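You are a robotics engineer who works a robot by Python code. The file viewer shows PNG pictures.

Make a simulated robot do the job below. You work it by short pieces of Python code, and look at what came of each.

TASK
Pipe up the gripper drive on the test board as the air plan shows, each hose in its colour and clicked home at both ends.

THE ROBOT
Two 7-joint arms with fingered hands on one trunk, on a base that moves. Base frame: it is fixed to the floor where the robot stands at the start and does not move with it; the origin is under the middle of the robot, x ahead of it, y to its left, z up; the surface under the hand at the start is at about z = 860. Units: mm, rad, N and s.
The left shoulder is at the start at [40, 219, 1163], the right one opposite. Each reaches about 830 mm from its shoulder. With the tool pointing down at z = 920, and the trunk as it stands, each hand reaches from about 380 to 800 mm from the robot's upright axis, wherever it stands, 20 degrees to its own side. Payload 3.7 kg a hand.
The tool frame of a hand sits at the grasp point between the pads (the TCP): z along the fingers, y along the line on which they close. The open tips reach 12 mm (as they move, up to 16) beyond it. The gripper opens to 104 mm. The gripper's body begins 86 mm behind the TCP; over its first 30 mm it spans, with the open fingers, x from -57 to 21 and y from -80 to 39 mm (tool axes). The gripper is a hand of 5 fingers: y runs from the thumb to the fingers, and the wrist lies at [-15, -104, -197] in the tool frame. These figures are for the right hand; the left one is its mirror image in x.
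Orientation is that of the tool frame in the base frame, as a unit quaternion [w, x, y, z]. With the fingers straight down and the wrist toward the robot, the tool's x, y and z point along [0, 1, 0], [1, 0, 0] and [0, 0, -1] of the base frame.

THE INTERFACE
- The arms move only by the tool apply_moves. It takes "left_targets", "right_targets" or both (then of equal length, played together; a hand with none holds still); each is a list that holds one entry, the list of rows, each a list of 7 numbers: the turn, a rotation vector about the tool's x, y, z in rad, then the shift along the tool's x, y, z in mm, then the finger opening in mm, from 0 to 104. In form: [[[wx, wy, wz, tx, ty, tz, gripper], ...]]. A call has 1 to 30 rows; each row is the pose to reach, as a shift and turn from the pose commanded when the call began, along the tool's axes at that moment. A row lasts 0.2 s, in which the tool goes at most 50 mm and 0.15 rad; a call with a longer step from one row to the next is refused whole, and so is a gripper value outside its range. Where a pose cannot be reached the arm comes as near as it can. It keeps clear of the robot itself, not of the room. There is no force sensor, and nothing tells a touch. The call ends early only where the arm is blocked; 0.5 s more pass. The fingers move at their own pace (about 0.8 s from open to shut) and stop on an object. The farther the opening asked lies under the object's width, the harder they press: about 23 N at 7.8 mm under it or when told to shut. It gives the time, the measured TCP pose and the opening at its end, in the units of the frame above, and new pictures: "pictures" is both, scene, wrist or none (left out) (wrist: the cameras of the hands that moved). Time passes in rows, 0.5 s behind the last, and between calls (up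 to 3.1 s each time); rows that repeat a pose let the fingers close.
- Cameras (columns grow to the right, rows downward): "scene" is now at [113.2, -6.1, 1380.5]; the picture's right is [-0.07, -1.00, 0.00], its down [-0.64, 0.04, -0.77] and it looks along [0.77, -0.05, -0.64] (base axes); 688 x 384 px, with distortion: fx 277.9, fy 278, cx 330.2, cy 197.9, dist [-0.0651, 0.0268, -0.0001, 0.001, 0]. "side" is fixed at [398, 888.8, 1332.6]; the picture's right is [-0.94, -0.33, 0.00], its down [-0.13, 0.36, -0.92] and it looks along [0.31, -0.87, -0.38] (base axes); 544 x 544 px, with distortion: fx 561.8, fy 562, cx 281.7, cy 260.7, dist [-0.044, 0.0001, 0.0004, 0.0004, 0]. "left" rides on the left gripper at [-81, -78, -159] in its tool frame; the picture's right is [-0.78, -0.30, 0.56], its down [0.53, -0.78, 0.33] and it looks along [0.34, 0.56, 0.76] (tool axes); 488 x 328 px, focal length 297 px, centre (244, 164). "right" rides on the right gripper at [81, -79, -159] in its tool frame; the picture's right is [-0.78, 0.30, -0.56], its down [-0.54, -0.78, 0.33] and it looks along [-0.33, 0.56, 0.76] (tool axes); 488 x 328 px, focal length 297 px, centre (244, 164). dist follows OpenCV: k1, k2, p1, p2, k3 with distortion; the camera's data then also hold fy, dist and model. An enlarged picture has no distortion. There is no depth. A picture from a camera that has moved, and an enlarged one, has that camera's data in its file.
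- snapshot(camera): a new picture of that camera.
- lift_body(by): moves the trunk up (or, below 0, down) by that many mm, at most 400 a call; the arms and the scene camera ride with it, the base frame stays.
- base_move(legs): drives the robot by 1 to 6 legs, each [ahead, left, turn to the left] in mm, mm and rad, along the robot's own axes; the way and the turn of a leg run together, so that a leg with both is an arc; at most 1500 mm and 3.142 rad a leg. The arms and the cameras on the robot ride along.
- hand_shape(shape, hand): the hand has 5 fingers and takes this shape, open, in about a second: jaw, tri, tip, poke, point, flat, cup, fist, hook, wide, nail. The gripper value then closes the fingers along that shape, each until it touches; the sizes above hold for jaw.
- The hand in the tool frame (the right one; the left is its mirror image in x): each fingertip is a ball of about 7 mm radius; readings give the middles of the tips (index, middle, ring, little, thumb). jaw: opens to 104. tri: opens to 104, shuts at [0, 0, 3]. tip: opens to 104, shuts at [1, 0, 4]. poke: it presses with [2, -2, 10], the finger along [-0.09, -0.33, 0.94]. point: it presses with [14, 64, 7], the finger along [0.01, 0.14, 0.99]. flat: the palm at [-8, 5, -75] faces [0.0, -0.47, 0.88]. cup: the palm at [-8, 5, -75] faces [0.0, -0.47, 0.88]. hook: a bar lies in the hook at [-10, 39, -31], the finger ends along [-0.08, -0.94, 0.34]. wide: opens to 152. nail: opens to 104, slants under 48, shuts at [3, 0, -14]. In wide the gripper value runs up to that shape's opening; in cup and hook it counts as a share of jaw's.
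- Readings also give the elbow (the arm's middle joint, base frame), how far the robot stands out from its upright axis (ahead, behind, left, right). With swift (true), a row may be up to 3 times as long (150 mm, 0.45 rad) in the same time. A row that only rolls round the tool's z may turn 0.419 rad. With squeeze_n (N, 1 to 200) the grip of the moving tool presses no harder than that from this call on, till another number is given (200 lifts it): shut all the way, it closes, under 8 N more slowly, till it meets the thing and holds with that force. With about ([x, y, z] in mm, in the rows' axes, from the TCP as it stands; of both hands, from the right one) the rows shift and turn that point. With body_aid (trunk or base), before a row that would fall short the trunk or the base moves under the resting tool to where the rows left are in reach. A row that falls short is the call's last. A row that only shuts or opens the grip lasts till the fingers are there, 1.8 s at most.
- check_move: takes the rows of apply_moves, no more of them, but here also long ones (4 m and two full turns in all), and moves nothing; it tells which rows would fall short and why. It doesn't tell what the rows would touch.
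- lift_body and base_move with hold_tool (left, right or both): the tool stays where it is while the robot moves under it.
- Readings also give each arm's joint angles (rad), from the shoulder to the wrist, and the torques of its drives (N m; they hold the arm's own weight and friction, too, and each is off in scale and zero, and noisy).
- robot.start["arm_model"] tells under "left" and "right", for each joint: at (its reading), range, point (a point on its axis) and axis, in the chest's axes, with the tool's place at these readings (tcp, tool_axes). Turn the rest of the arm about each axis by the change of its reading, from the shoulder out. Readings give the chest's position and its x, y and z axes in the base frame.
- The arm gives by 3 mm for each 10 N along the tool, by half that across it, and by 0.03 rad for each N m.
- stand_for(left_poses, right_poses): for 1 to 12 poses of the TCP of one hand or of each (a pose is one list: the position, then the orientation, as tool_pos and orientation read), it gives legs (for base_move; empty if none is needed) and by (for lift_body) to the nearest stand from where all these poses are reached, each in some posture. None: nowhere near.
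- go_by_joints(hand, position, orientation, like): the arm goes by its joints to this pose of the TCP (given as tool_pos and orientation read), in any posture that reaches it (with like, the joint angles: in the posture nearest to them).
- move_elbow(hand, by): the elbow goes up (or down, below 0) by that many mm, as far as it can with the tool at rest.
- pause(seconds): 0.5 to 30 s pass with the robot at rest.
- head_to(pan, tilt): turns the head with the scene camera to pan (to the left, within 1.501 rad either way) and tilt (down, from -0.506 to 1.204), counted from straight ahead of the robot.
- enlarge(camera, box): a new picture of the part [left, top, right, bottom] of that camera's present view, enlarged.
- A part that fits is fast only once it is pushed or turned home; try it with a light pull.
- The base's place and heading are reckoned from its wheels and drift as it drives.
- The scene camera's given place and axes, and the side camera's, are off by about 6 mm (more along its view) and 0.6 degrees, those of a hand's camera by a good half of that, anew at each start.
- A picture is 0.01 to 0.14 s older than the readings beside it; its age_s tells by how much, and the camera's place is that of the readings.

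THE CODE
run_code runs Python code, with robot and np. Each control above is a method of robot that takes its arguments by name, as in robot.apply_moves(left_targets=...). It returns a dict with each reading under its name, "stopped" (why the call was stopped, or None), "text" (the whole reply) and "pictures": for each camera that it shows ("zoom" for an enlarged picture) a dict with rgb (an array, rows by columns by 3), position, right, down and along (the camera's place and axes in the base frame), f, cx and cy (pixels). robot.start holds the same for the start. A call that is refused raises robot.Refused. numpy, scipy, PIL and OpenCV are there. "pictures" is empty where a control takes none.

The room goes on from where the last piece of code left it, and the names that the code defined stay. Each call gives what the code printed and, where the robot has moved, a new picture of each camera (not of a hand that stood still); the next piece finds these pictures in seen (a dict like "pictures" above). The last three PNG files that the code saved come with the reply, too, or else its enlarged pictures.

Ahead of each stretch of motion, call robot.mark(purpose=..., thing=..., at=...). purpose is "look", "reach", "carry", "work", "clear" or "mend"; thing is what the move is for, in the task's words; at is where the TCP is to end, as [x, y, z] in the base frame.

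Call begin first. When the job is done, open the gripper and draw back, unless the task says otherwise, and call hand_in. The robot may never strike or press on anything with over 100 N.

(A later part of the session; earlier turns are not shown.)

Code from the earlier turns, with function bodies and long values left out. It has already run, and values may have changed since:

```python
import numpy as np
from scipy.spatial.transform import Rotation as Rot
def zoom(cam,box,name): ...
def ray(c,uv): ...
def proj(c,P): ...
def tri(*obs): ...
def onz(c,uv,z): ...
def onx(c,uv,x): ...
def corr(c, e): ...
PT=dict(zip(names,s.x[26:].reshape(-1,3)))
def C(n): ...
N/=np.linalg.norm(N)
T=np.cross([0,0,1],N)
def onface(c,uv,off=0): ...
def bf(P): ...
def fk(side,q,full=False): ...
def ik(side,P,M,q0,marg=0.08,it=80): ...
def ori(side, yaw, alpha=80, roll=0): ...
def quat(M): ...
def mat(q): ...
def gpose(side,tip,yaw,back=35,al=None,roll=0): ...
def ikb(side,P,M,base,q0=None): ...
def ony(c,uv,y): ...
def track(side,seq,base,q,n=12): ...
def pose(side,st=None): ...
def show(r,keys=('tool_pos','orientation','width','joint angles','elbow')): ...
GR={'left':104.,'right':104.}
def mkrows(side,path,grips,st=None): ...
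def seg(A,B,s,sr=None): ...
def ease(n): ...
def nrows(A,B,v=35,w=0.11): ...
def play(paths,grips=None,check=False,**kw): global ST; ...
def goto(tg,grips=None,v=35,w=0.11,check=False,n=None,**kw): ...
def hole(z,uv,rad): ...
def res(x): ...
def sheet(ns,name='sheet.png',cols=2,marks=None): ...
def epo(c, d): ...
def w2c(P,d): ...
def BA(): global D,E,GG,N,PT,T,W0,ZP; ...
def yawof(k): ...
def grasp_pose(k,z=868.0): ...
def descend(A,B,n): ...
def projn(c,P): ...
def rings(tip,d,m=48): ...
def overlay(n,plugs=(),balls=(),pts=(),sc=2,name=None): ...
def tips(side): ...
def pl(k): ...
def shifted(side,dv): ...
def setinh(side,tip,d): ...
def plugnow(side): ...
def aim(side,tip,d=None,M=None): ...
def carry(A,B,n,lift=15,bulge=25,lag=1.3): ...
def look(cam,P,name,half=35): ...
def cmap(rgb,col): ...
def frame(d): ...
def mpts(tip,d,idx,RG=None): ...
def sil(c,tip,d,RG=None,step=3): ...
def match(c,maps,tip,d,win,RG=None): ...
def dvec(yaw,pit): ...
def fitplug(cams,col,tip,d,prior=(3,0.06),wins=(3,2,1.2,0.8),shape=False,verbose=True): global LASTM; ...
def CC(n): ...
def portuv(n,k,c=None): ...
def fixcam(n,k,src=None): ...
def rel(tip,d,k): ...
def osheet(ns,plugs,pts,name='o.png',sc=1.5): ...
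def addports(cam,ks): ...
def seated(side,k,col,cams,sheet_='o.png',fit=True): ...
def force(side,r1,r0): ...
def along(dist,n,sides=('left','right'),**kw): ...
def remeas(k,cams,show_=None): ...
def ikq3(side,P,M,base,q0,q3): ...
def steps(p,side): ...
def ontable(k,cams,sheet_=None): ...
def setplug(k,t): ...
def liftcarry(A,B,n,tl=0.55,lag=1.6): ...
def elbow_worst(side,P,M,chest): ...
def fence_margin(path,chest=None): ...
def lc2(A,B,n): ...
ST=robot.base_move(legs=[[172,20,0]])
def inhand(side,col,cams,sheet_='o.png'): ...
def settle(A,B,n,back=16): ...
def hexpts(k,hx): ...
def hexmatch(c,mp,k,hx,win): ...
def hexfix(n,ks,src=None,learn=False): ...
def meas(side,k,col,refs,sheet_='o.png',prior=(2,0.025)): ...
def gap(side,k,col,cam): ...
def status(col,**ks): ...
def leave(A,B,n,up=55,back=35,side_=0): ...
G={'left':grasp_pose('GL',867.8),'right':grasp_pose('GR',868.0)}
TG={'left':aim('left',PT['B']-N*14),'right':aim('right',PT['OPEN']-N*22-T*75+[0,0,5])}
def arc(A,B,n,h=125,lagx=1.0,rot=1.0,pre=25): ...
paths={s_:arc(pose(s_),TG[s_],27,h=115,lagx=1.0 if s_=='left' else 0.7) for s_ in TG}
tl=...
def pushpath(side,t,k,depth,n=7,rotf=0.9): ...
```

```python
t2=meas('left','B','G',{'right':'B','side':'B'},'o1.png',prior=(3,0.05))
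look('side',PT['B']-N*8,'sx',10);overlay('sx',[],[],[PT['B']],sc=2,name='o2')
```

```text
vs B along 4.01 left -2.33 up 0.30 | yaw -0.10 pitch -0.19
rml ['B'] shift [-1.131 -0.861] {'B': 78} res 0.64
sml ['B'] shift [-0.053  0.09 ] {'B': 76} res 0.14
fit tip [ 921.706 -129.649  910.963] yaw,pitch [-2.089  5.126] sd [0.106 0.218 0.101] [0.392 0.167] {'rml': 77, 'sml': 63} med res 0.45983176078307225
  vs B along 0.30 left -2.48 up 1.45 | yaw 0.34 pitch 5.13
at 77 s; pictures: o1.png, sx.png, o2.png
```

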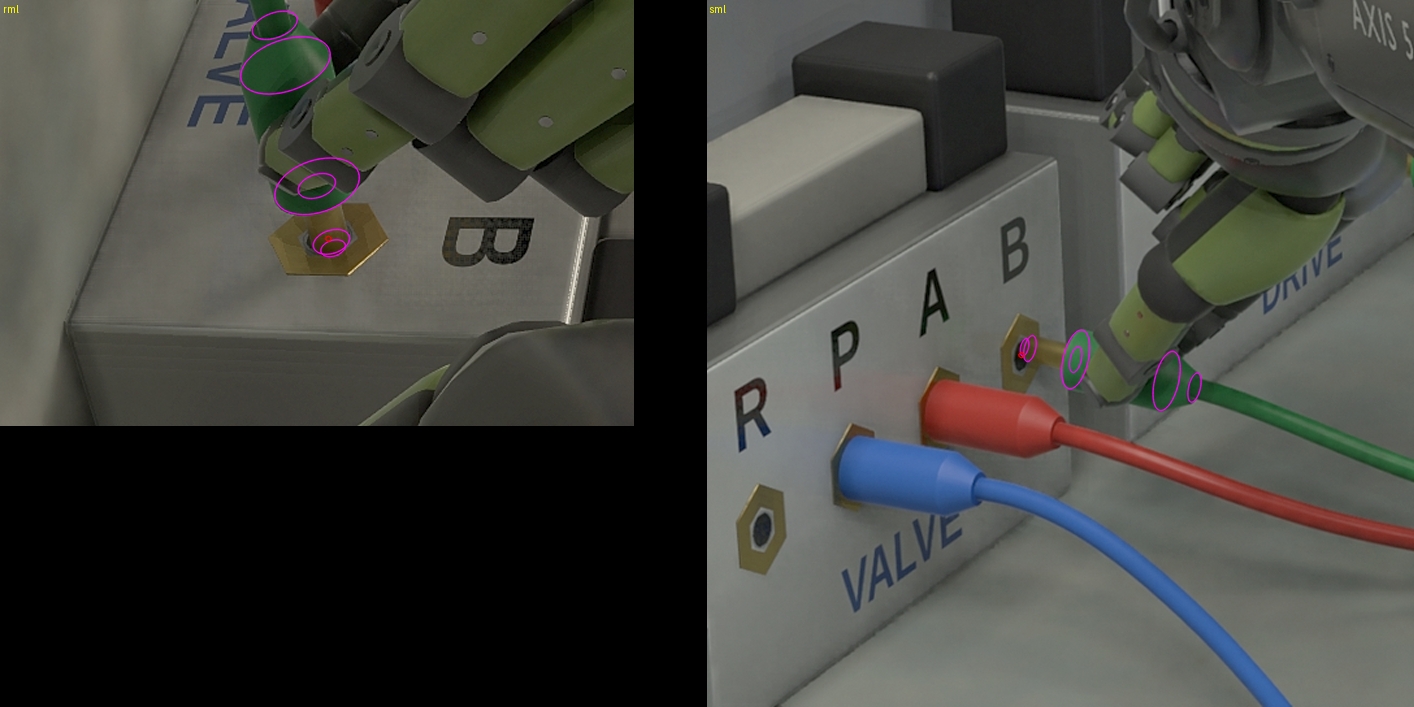

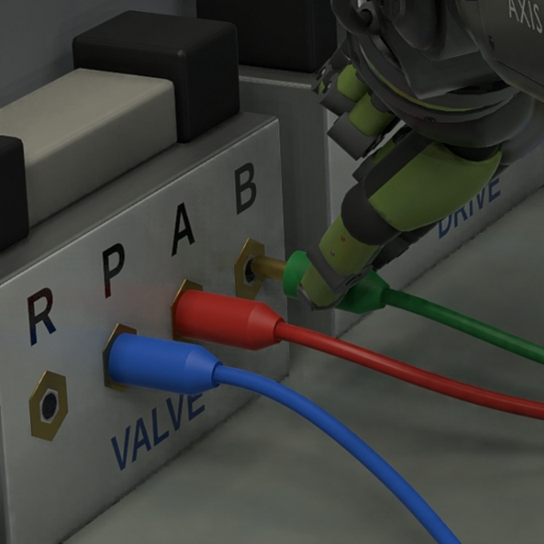

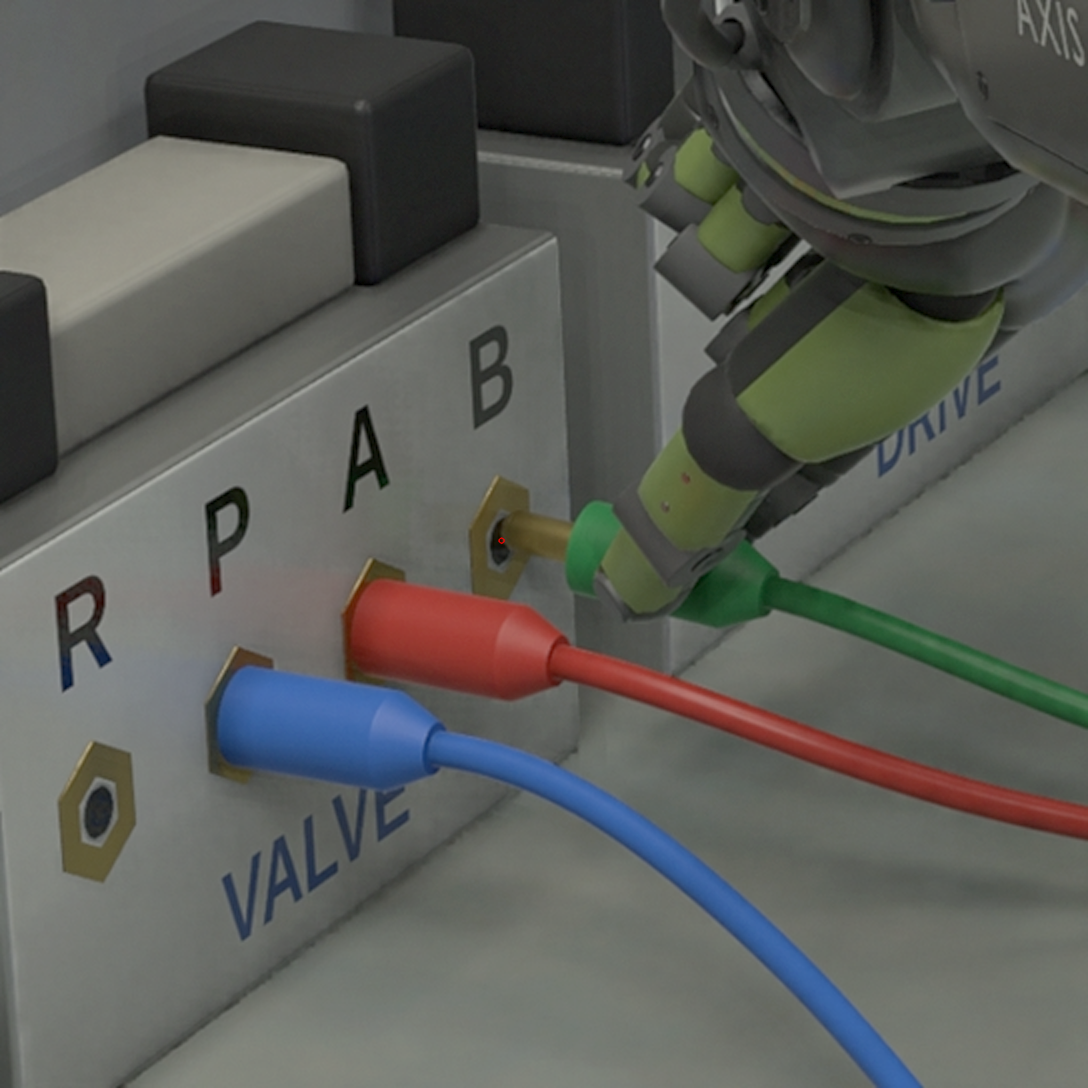

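```python
robot.mark(purpose='mend',thing='green plug caught on the rim of B',at=[float(x) for x in pose('left')[0]-N*7])
off=T*2.2+np.array([0,0,-0.6])
play({'left':[shifted('left',-N*10),shifted('left',-N*18+off),shifted('left',-N*18+off),shifted('left',-N*14+off)]})
tl=meas('left','B','G',{'right':'B','side':'B'},'o1.png',prior=(3,0.05))
```

```text
stopped: None clock 78.8 base [227.2, 43.6, -0.001] chest [231.7, 39.4, 1165.6] out [670.0, 341.0, 275.0, 550.0]
  left [879.8, -123.2, 914.9] [0.015, 0.935, -0.039, 0.353] 12.2 [1.386, -0.086, -1.557, 0.836, 1.421, -0.538, -0.981] [579.4, 214.1, 1108.0] tips [-0.6, 11.5, 3.8] [1.6, -13.1, 1.9]
  right [857.0, -310.6, 918.3] [0.343, 0.033, 0.939, -0.012] 15.6 [1.527, 1.031, -1.787, 1.229, 2.44, -0.67, -2.032] [445.6, -437.2, 1152.7] tips [2.0, 12.7, 3.3] [1.9, -11.8, 1.9]
  vs B along -3.58 left 3.33 up -0.69 | yaw 0.16 pitch 0.28
rml ['B'] shift [-0.283 -1.683] {'B': 75} res 0.59
sml ['B'] shift [-0.022  0.085] {'B': 78} res 0.1
fit tip [ 918.64  -127.278  910.719] yaw,pitch [-8.389  4.394] sd [0.106 0.192 0.088] [0.369 0.154] {'rml': 91, 'sml': 62} med res 0.46893254940957074
  vs B along -2.87 left -0.25 up 1.20 | yaw -5.96 pitch 4.39
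at 79 s; pictures: scene, left, side, o1.png
```

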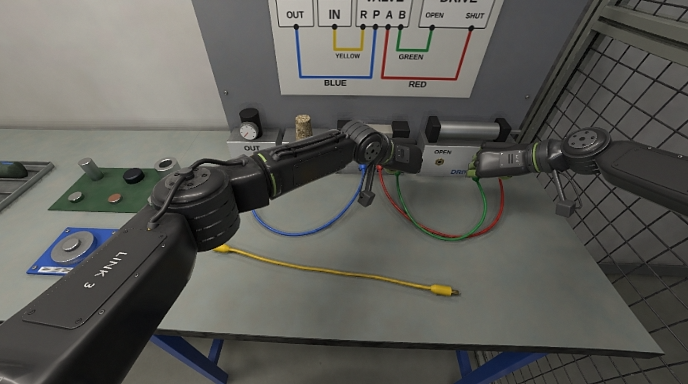

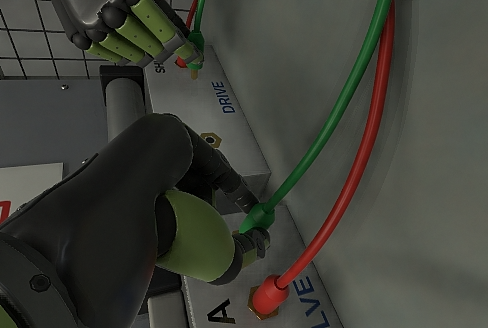

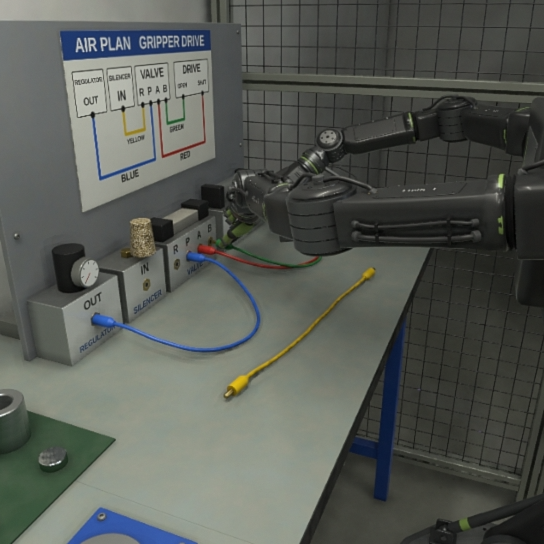

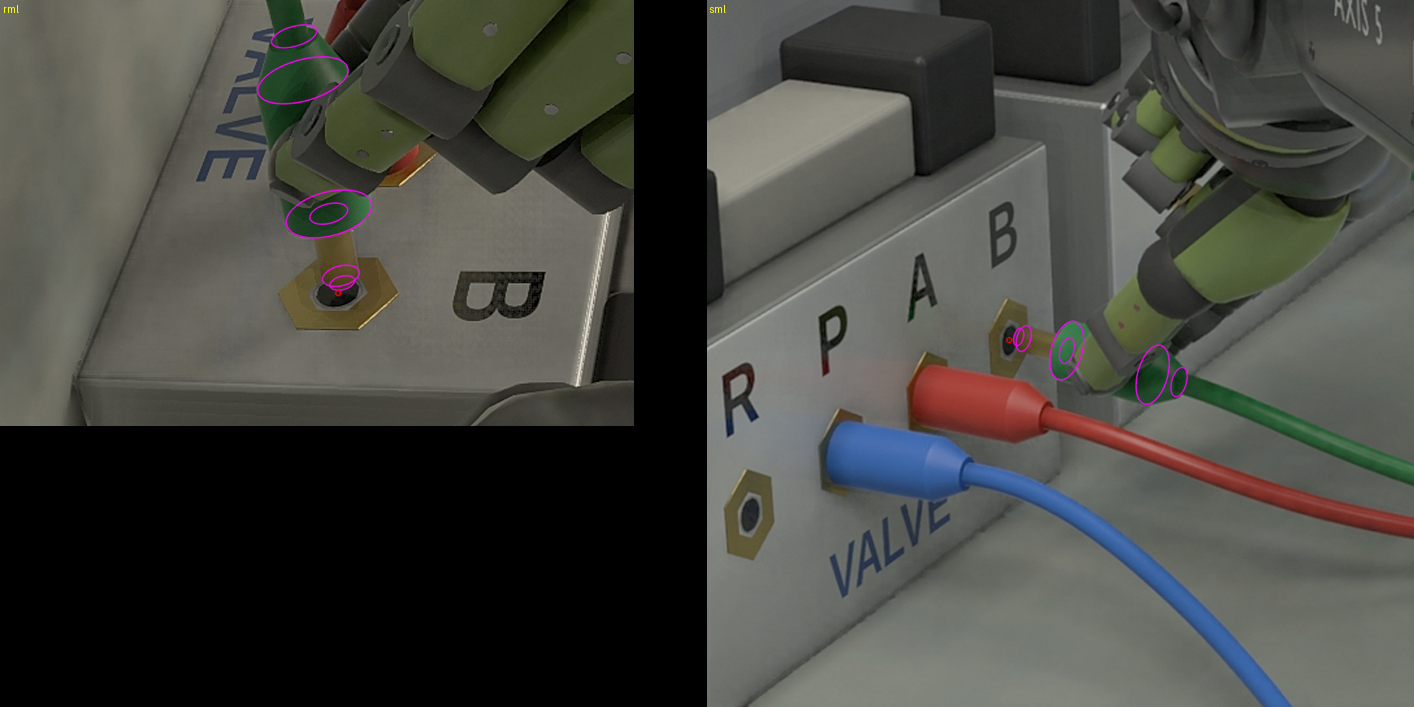

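```python
setinh('left',*tl)
B_=aim('left',PT['B']-N*3.5,M=pose('left')[1]);mid=seg(pose('left'),B_,0.5)
play({'left':[(mid[0]-N*1.5,mid[1]),(B_[0]-N*2,B_[1]),B_]})
tl=meas('left','B','G',{'right':'B','side':'B'},'o1.png',prior=(3,0.05))
```

```text
stopped: None clock 79.8 base [227.1, 43.7, -0.001] chest [231.4, 39.4, 1165.6] out [673.0, 341.0, 277.0, 550.0]
  left [879.8, -125.5, 915.3] [-0.003, 0.949, 0.011, 0.315] 12.3 [1.412, -0.141, -1.567, 0.77, 1.388, -0.597, -0.822] [573.8, 196.3, 1116.0] tips [-0.6, 11.5, 3.8] [0.7, -13.2, 2.9]
  right [856.8, -310.5, 918.5] [0.343, 0.033, 0.939, -0.012] 15.7 [1.527, 1.031, -1.789, 1.229, 2.438, -0.668, -2.03] [445.6, -437.2, 1152.7] tips [0.4, 12.5, 3.2] [2.0, -11.6, 2.2]
  vs B along -3.20 left 1.57 up -1.54 | yaw 0.14 pitch -0.24
rml ['B'] shift [ 0.076 -1.744] {'B': 76} res 0.62
sml ['B'] shift [-0.014  0.083] {'B': 78} res 0.22
fit tip [ 917.184 -125.303  909.047] yaw,pitch [ 0.275 -0.262] sd [0.093 0.169 0.086] [0.329 0.15 ] {'rml': 85, 'sml': 68} med res 0.3720679492882267
  vs B along -4.41 left 1.67 up -0.47 | yaw 2.70 pitch -0.26
at 80 s; pictures: scene, left, side, o1.png
```

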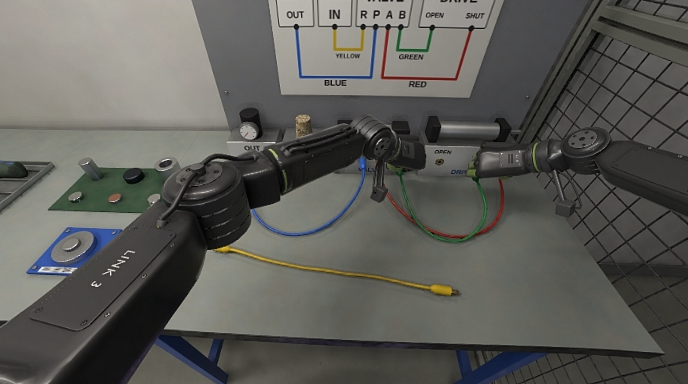

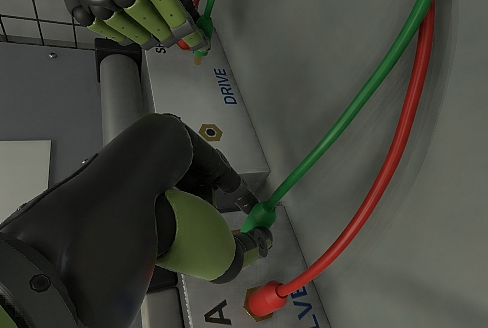

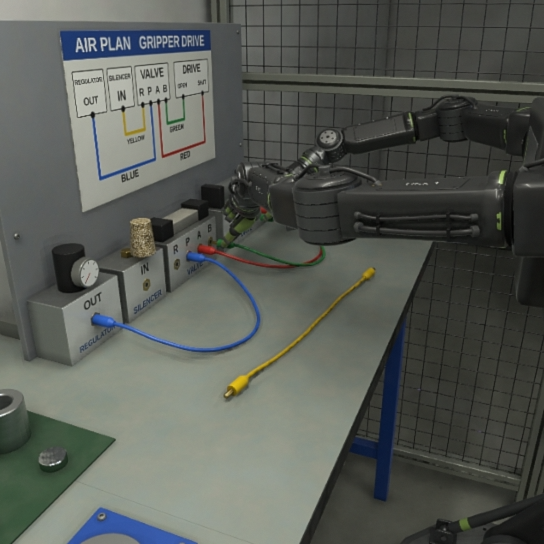

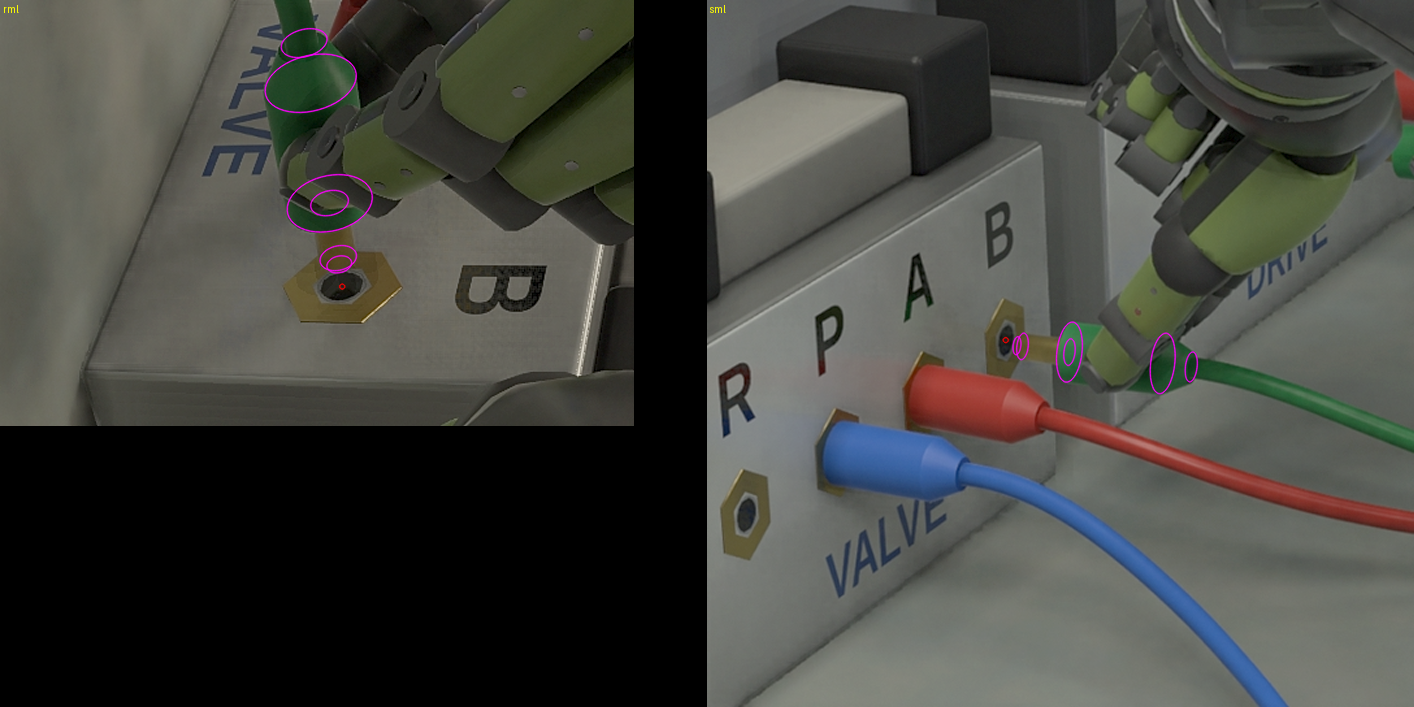

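```python
setinh('left',*tl);R0=ST
robot.mark(purpose='work',thing='green hose: push the plug home in B',at=[float(x) for x in pose('left')[0]+N*21])
off=-T*1.0+np.array([0,0,0.2])
play({'left':[shifted('left',off+N*a) for a in (1.5,3.5,6,9.5)]});status('G',left='B')
```

```text
stopped: None clock 81.0 base [227.2, 43.7, -0.001] chest [231.2, 39.1, 1165.6] out [682.0, 342.0, 279.0, 550.0]
  left [887.5, -129.3, 915.9] [-0.003, 0.949, 0.011, 0.315] 12.2 [1.403, -0.185, -1.531, 0.668, 1.44, -0.606, -0.927] [572.9, 184.5, 1112.7] tips [-0.6, 11.5, 3.8] [-1.2, -13.4, 2.7]
  right [856.6, -310.8, 918.6] [0.343, 0.033, 0.939, -0.012] 15.7 [1.527, 1.031, -1.789, 1.229, 2.438, -0.668, -2.032] [445.6, -437.2, 1152.7] tips [0.4, 12.5, 3.2] [2.0, -11.6, 2.2]
left force [ 0.817 -0.033 -0.317]  vs B along 3.45 left -1.80 up 0.13 | yaw 2.70 pitch -0.26
rgl ['B'] shift [ 0.292 -1.688] {'B': 67} res 0.62
left B depth 4.6 gap 11.4 score 0.91
at 81 s; pictures: scene, left, side, o1.png
```

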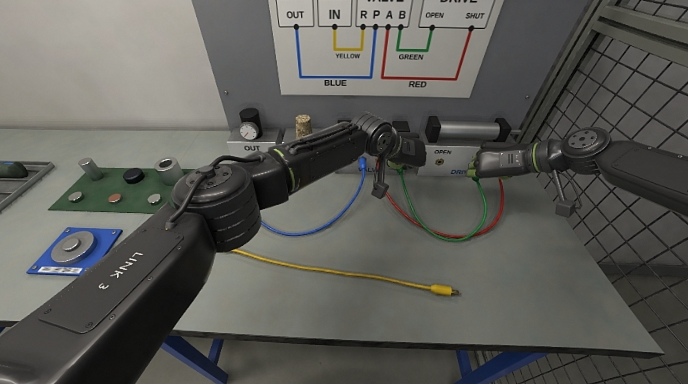

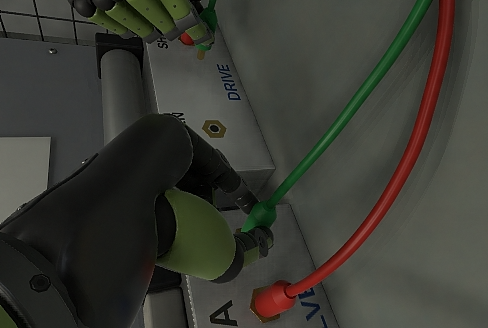

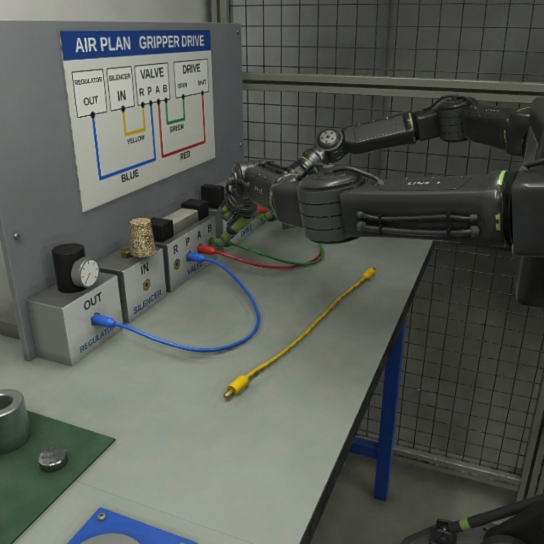

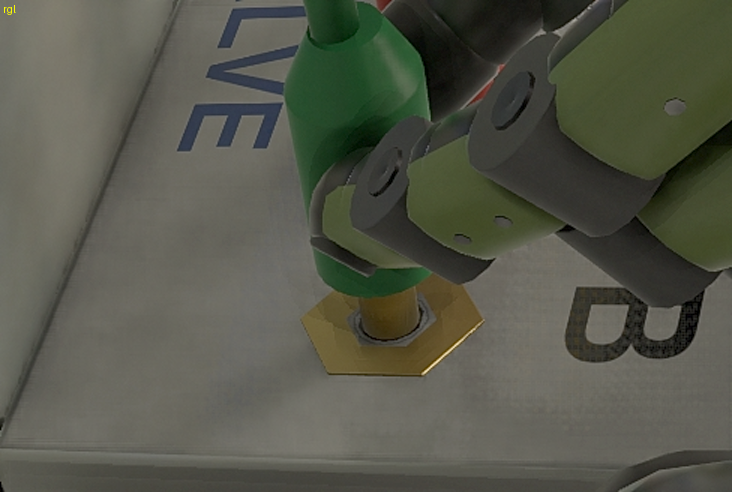

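```python
p={'left':[shifted('left',(N*22+T*2.0)*(i+1)/6) for i in range(6)]}
r=play(p,check=True)
if 'every row is in reach' in r['text']: play(p);status('G',left='B')
```

```text
every row is in reach
left fingertips at the last pose, as now bent (base frame): [[913.0, -139.0, 913.0], [882.0, -126.0, 969.0], [891.0, -124.0, 985.0], [898.0, -122.0, 996.0], [912.0, -114.0, 914.0]]
stopped: None clock 82.6 base [227.0, 43.8, -0.001] chest [224.9, 39.9, 1165.3] out [697.0, 344.0, 287.0, 548.0]
  left [904.5, -130.7, 921.9] [-0.001, 0.95, 0.007, 0.311] 11.3 [1.4, -0.36, -1.374, 0.281, 1.604, -0.658, -1.307] [553.3, 132.3, 1121.1] tips [-3.0, 5.9, 2.4] [-9.7, -13.2, 1.5]
  right [853.0, -310.2, 919.8] [0.345, 0.034, 0.938, -0.012] 15.9 [1.52, 1.025, -1.785, 1.215, 2.445, -0.674, -2.039] [446.4, -438.2, 1152.2] tips [0.4, 12.5, 3.2] [0.9, -12.2, 2.1]
left force [20.689 -7.005 -8.934]  vs B along 20.45 left -2.82 up 5.82 | yaw 2.19 pitch -0.73
rgl ['B'] shift [ 0.613 -0.398] {'B': 42} res 0.32
left B depth 9.8 gap 6.2 score 0.45
at 83 s; pictures: scene, left, side, o1.png
```

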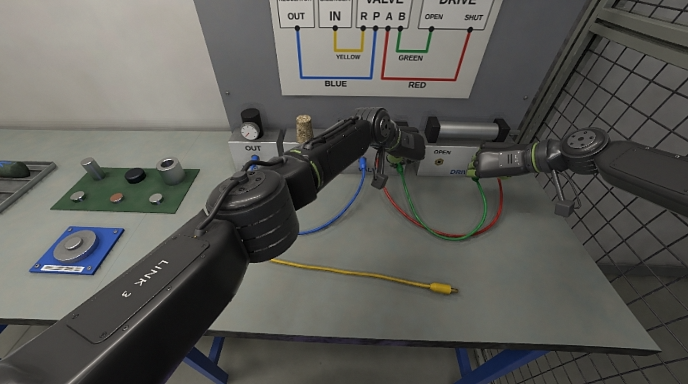

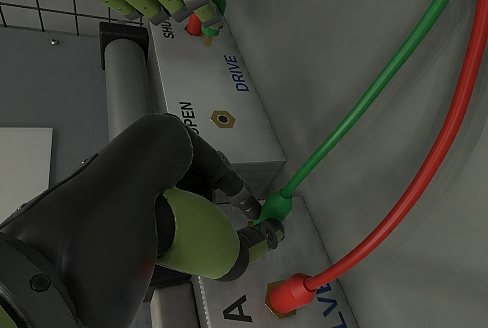

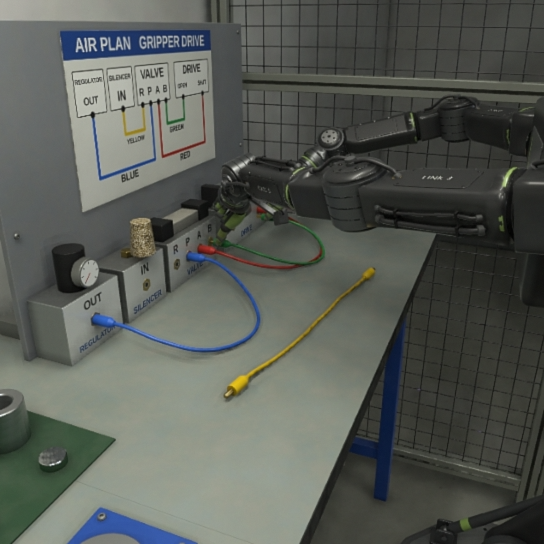

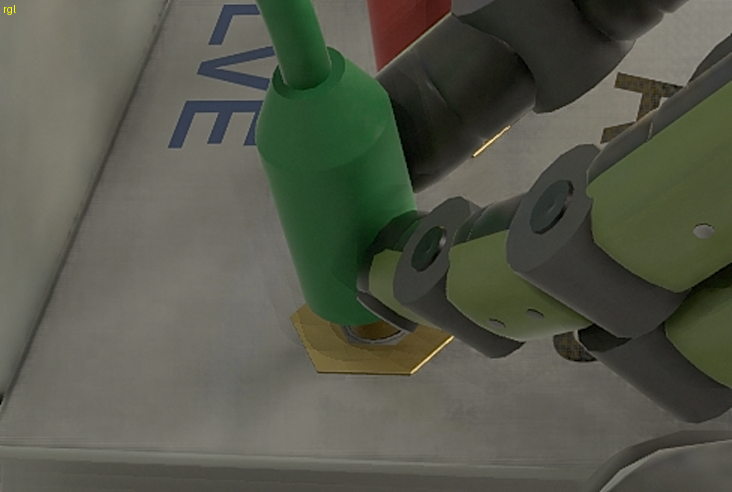

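```python
setinh('left',PT['B']+N*10,dvec(np.radians(-2.4),np.radians(3)))
t2=meas('left','B','G',{'right':'B','side':'R','left':'OPEN'},'o1.png',prior=(3,0.06))
for b in tips('left'): q=b-PT['B'];print('ball along %.1f left %.1f up %.1f'%(q@N,q@T,q[2]))
```

```text
vs B along 10.00 left -0.00 up 0.00 | yaw 0.03 pitch 3.00
rml ['B'] shift [ 0.625 -0.413] {'B': 42} res 0.34
sml ['R'] shift [0.126 0.034] {'R': 84} res 0.42
lml ['OPEN'] shift [0.936 0.642] {'OPEN': 84} res 0.71
fit tip [ 928.926 -126.27   910.092] yaw,pitch [6.288 3.113] sd [0.133 0.233 0.124] [0.362 0.199] {'rml': 97, 'sml': 75, 'lml': 73} med res 0.6084815512759297
  vs B along 7.37 left 1.20 up 0.58 | yaw 8.72 pitch 3.11
   without rml  vs B along 7.62 left -1.18 up -0.57 | yaw 5.04 pitch 1.22
   without sml  vs B along 7.69 left 1.30 up 0.63 | yaw 8.68 pitch 3.16
   without lml  vs B along 7.08 left 1.12 up 0.66 | yaw 8.81 pitch 3.27
ball along -17.5 left -10.2 up 8.7
ball along -24.5 left 8.5 up 5.4
at 83 s; pictures: o1.png
```

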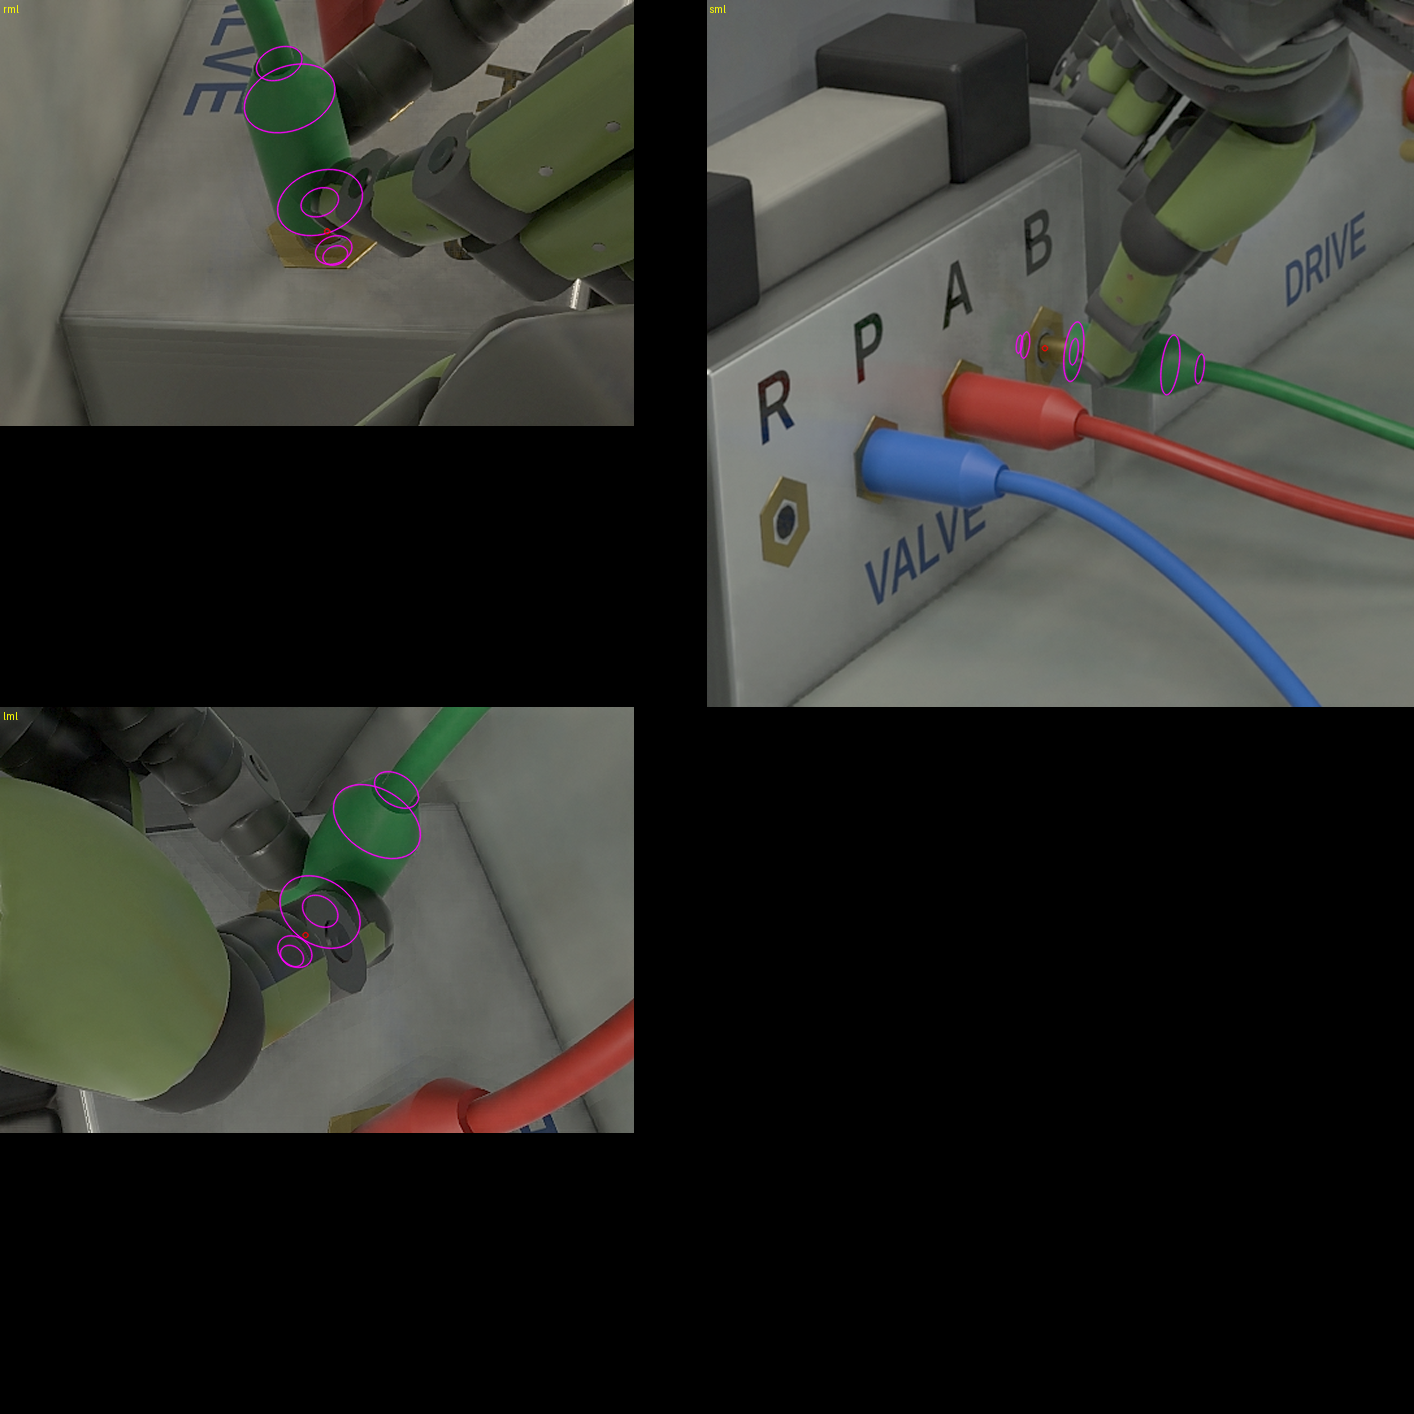

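```python
def play(paths,grips=None,check=False,ref=None,**kw):
    global ST
    a={}
    for s_,p in paths.items():
        g=(grips or {}).get(s_,GR[s_]);g=[g]*len(p) if np.isscalar(g) else list(g)
        st=None if not ref or s_ not in ref else {s_+'_tool_pos':ref[s_][0],s_+'_orientation':quat(ref[s_][1])}
        a[s_+'_targets']=[mkrows(s_,p,g,st)]
        if not check: GR[s_]=g[-1]
    if check:
        r=robot.check_move(**a);print(r['text']);return r
    ST=robot.apply_moves(**a,**kw);show(ST)
    if ST['stopped'] or 'short' in ST['text']:print(ST['text'][-600:])
    return ST
P0,M0=pose('left',R0);cmd=(P0+31.5*N+1.0*T+[0,0,0.2],M0)
byaw=np.degrees(np.arctan2(N[1],N[0]))
Bn=gpose('left',PT['B']+N*7+[0,0,-1.0],byaw,back=35,al=-43)
A1=(cmd[0]-N*9+[0,0,2],M0)
p=[A1,A1,seg(A1,Bn,0.35),seg(A1,Bn,0.7),Bn];g=[0,25,25,25,25]
print(cmd[0],Bn[0],ikq3('left',Bn[0]+N*20,Bn[1],(227,42,0),ST['left_joint angles'],-1.5))
r=play({'left':p},{'left':g},check=True,ref={'left':cmd})
if 'every row is in reach' in r['text']:
    robot.mark(purpose='mend',thing='grip on the green plug in B',at=[float(x) for x in Bn[0]])
    play({'left':p},{'left':g},ref={'left':cmd})
    setinh('left',PT['B']+N*7,dvec(np.radians(-2.4),np.radians(4)))
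    t2=meas('left','B','G',{'right':'B','side':'R','left':'OPEN'},'o1.png',prior=(3,0.08))
    for b in tips('left'): q=b-PT['B'];print('ball along %.1f left %.1f up %.1f'%(q@N,q@T,q[2]))
```

```text
[ 911.314 -125.835  915.5  ] [ 890.617 -125.844  911.244] (array([ 1.339, -0.187, -1.5  ,  0.63 ,  1.386, -0.461, -1.107]), np.float64(1.6400969704819846e-11), array([ 569.159,  182.522, 1094.983]))
every row is in reach
left fingertips at the last pose, as now bent (base frame): [[890.0, -133.0, 910.0], [852.0, -124.0, 958.0], [859.0, -122.0, 976.0], [863.0, -120.0, 988.0], [885.0, -114.0, 904.0]]
stopped: None clock 84.7 base [227.1, 43.7, -0.001] chest [230.8, 38.9, 1163.8] out [679.0, 342.0, 275.0, 550.0]
  left [890.2, -127.6, 912.3] [0.007, 0.917, -0.021, 0.398] 24.6 [1.419, -0.099, -1.695, 0.852, 1.262, -0.412, -0.75] [577.6, 210.2, 1115.2] tips [-0.1, 19.8, 4.4] [-0.3, -20.9, 3.4]
  right [854.8, -311.5, 917.7] [0.343, 0.033, 0.939, -0.012] 15.9 [1.529, 1.033, -1.789, 1.229, 2.438, -0.67, -2.03] [447.3, -437.2, 1150.3] tips [0.4, 12.5, 3.2] [0.9, -12.2, 2.1]
  vs B along 7.00 left -0.00 up 0.00 | yaw 0.03 pitch 4.00
rml ['B'] shift [-1.191 -0.123] {'B': 56} res 0.38
sml ['R'] shift [0.135 0.03 ] {'R': 84} res 0.41
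lml ['OPEN'] shift [1.093 0.444] {'OPEN': 84} res 0.64
fit tip [ 928.476 -128.183  909.444] yaw,pitch [-1.348  2.765] sd [0.094 0.178 0.135] [0.277 0.207] {'rml': 60, 'sml': 50, 'lml': 88} med res 0.5054688878480257
  vs B along 7.00 left -0.73 up -0.07 | yaw 1.08 pitch 2.76
   without rml  vs B along 6.89 left -0.85 up -0.34 | yaw 0.72 pitch 2.17
   without sml  vs B along 7.02 left -0.63 up -0.10 | yaw 1.21 pitch 2.77
   without lml  vs B along 6.85 left -1.02 up 0.20 | yaw 0.98 pitch 3.07
ball along -28.2 left -21.6 up -0.4
ball along -29.0 left 19.1 up 0.3
at 85 s; pictures: scene, left, side, o1.png
```

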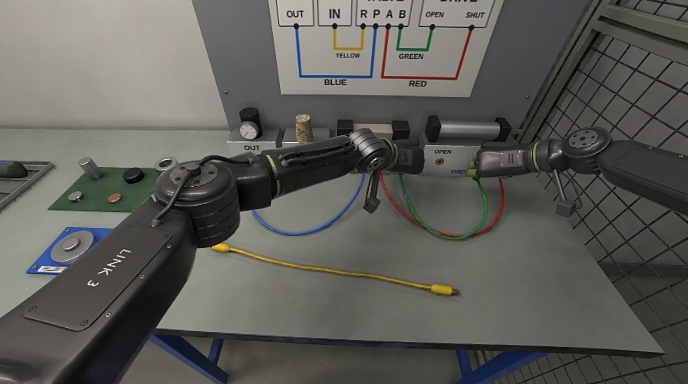

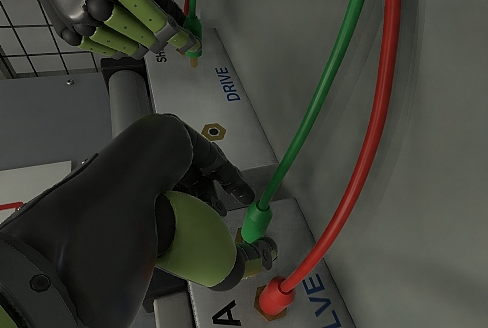

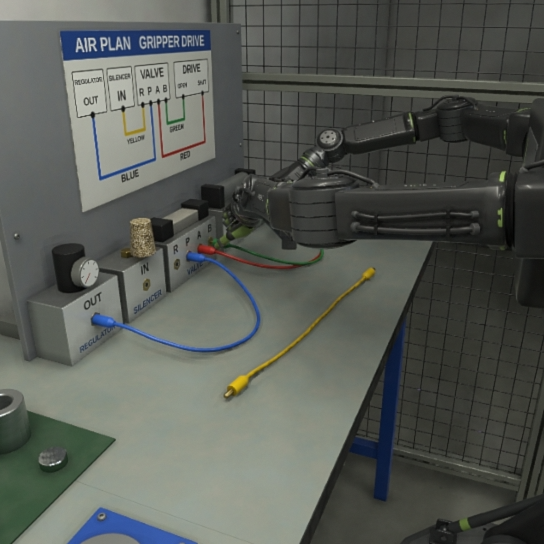

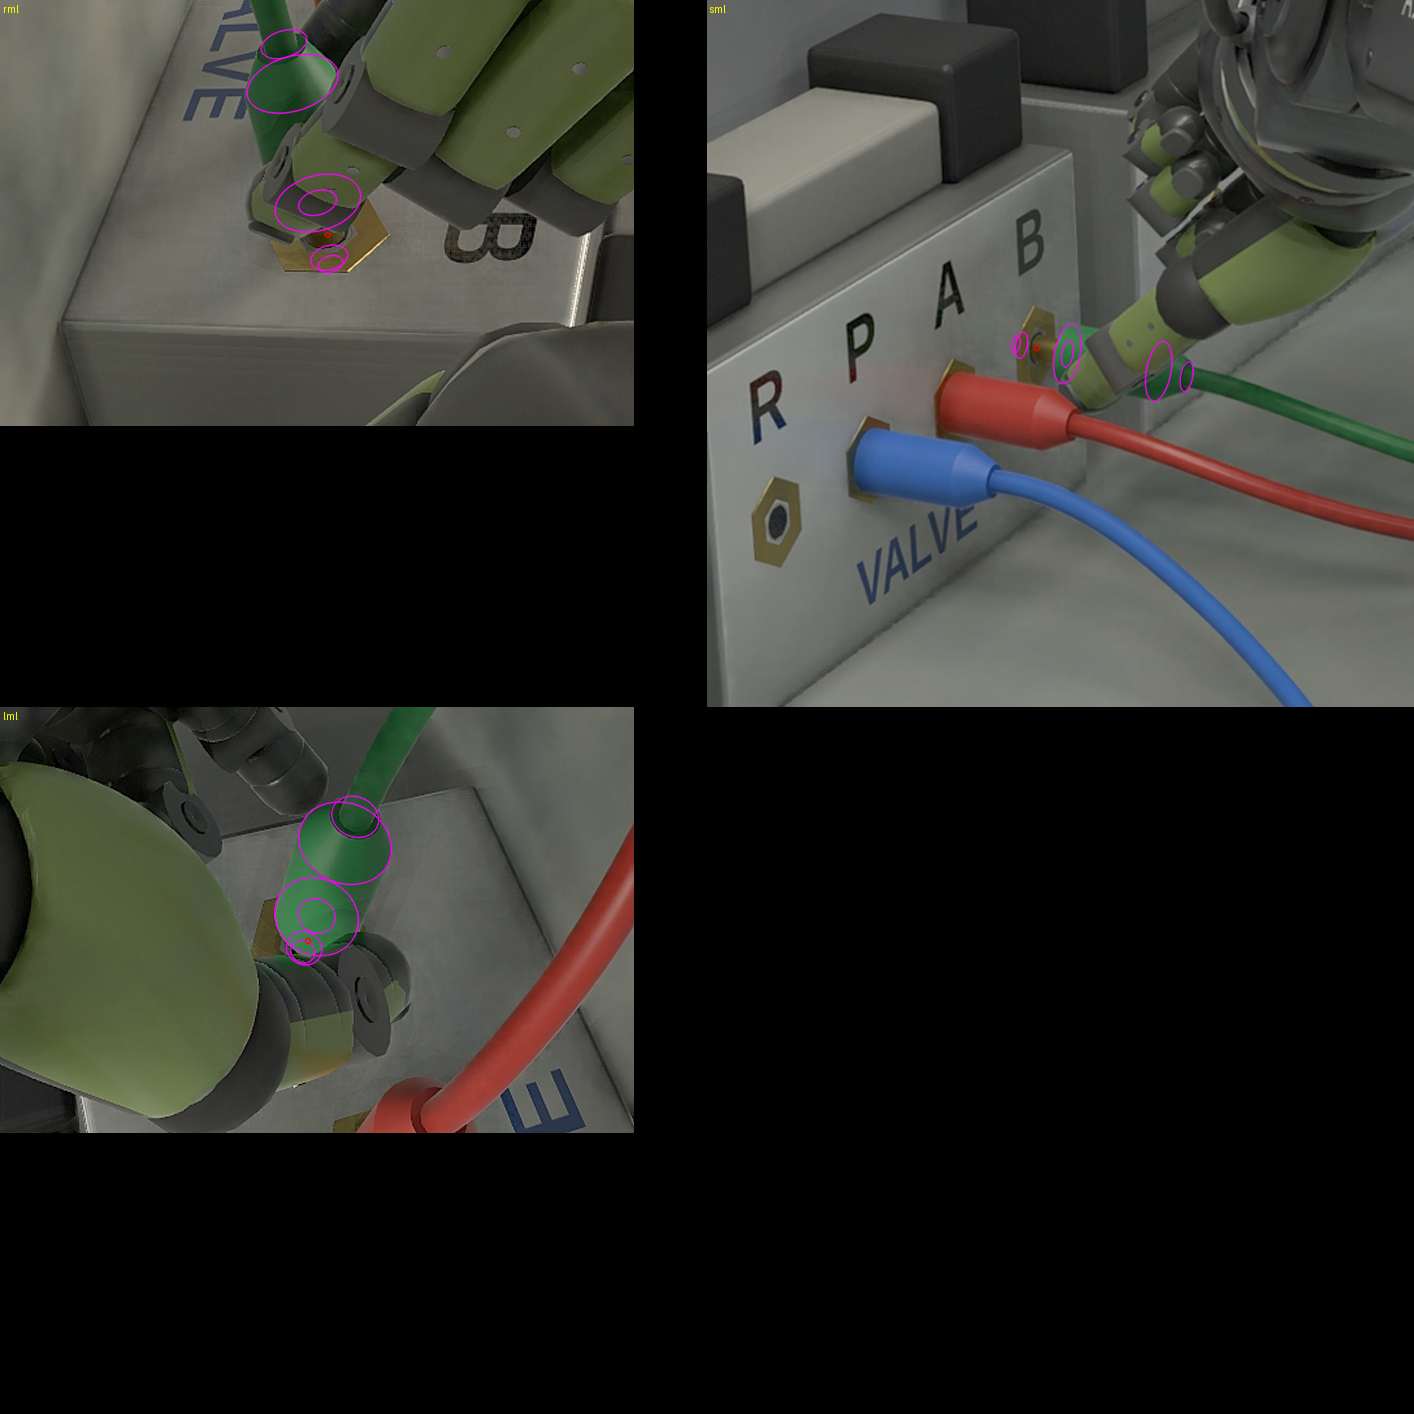

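```python
R0=ST;off=T*1.0+np.array([0,0,-1.6])
robot.mark(purpose='work',thing='green hose: push the plug home in B',at=[float(x) for x in pose('left')[0]+N*10])
p=[shifted('left',off)]*4+[shifted('left',off+(N*11+T*2+[0,0,0.3])*(i+1)/3) for i in range(3)]
play({'left':p},{'left':[20,10,0,0,0,0,0]});status('G',left='B')
for b in tips('left'): q=b-PT['B'];print('ball along %.1f left %.1f up %.1f'%(q@N,q@T,q[2]))
t2=meas('left','B','G',{'right':'B','side':'R','left':'OPEN'},'o2.png',prior=(3,0.08))
```

```text
stopped: None clock 87.1 base [226.9, 43.7, -0.001] chest [227.9, 40.1, 1163.6] out [681.0, 344.0, 277.0, 549.0]
  left [895.0, -127.4, 911.5] [0.008, 0.918, -0.024, 0.395] 16.6 [1.401, -0.127, -1.662, 0.775, 1.372, -0.417, -0.902] [576.7, 201.2, 1106.5] tips [-1.1, 12.5, 3.1] [-3.3, -12.8, 2.1]
  right [854.4, -310.7, 919.3] [0.344, 0.034, 0.938, -0.012] 15.9 [1.525, 1.026, -1.787, 1.218, 2.442, -0.674, -2.033] [449.3, -438.5, 1150.9] tips [0.4, 12.5, 3.2] [0.9, -12.2, 2.1]
left force [14.725 -3.201 -1.39 ]  vs B along 11.78 left 0.16 up -1.04 | yaw -0.33 pitch 3.64
rgl ['B'] shift [ 0.197 -0.952] {'B': 61} res 0.43
left B depth 9.0 gap 7.0 score 0.35
ball along -25.1 left -13.9 up -1.0
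ball along -27.1 left 11.5 up -1.8
  vs B along 11.78 left 0.16 up -1.04 | yaw -0.33 pitch 3.64
rml ['B'] shift [ 0.228 -0.981] {'B': 63} res 0.38
sml ['R'] shift [0.128 0.035] {'R': 84} res 0.39
lml ['OPEN'] shift [ 1.017 -1.067] {'OPEN': 84} res 0.54
fit tip [ 929.254 -127.32   909.722] yaw,pitch [-0.302  5.302] sd [0.094 0.24  0.167] [0.348 0.241] {'rml': 71, 'sml': 54, 'lml': 69} med res 0.6929514321813255
  vs B along 7.74 left 0.16 up 0.21 | yaw 2.13 pitch 5.30
   without rml  vs B along 7.45 left -0.18 up -0.11 | yaw 1.35 pitch 4.64
   without sml  vs B along 7.80 left 0.52 up -0.04 | yaw 2.59 pitch 5.00
   without lml  vs B along 7.59 left -0.19 up 0.51 | yaw 2.13 pitch 5.52
at 87 s; pictures: scene, left, side, o1.png, o2.png
```

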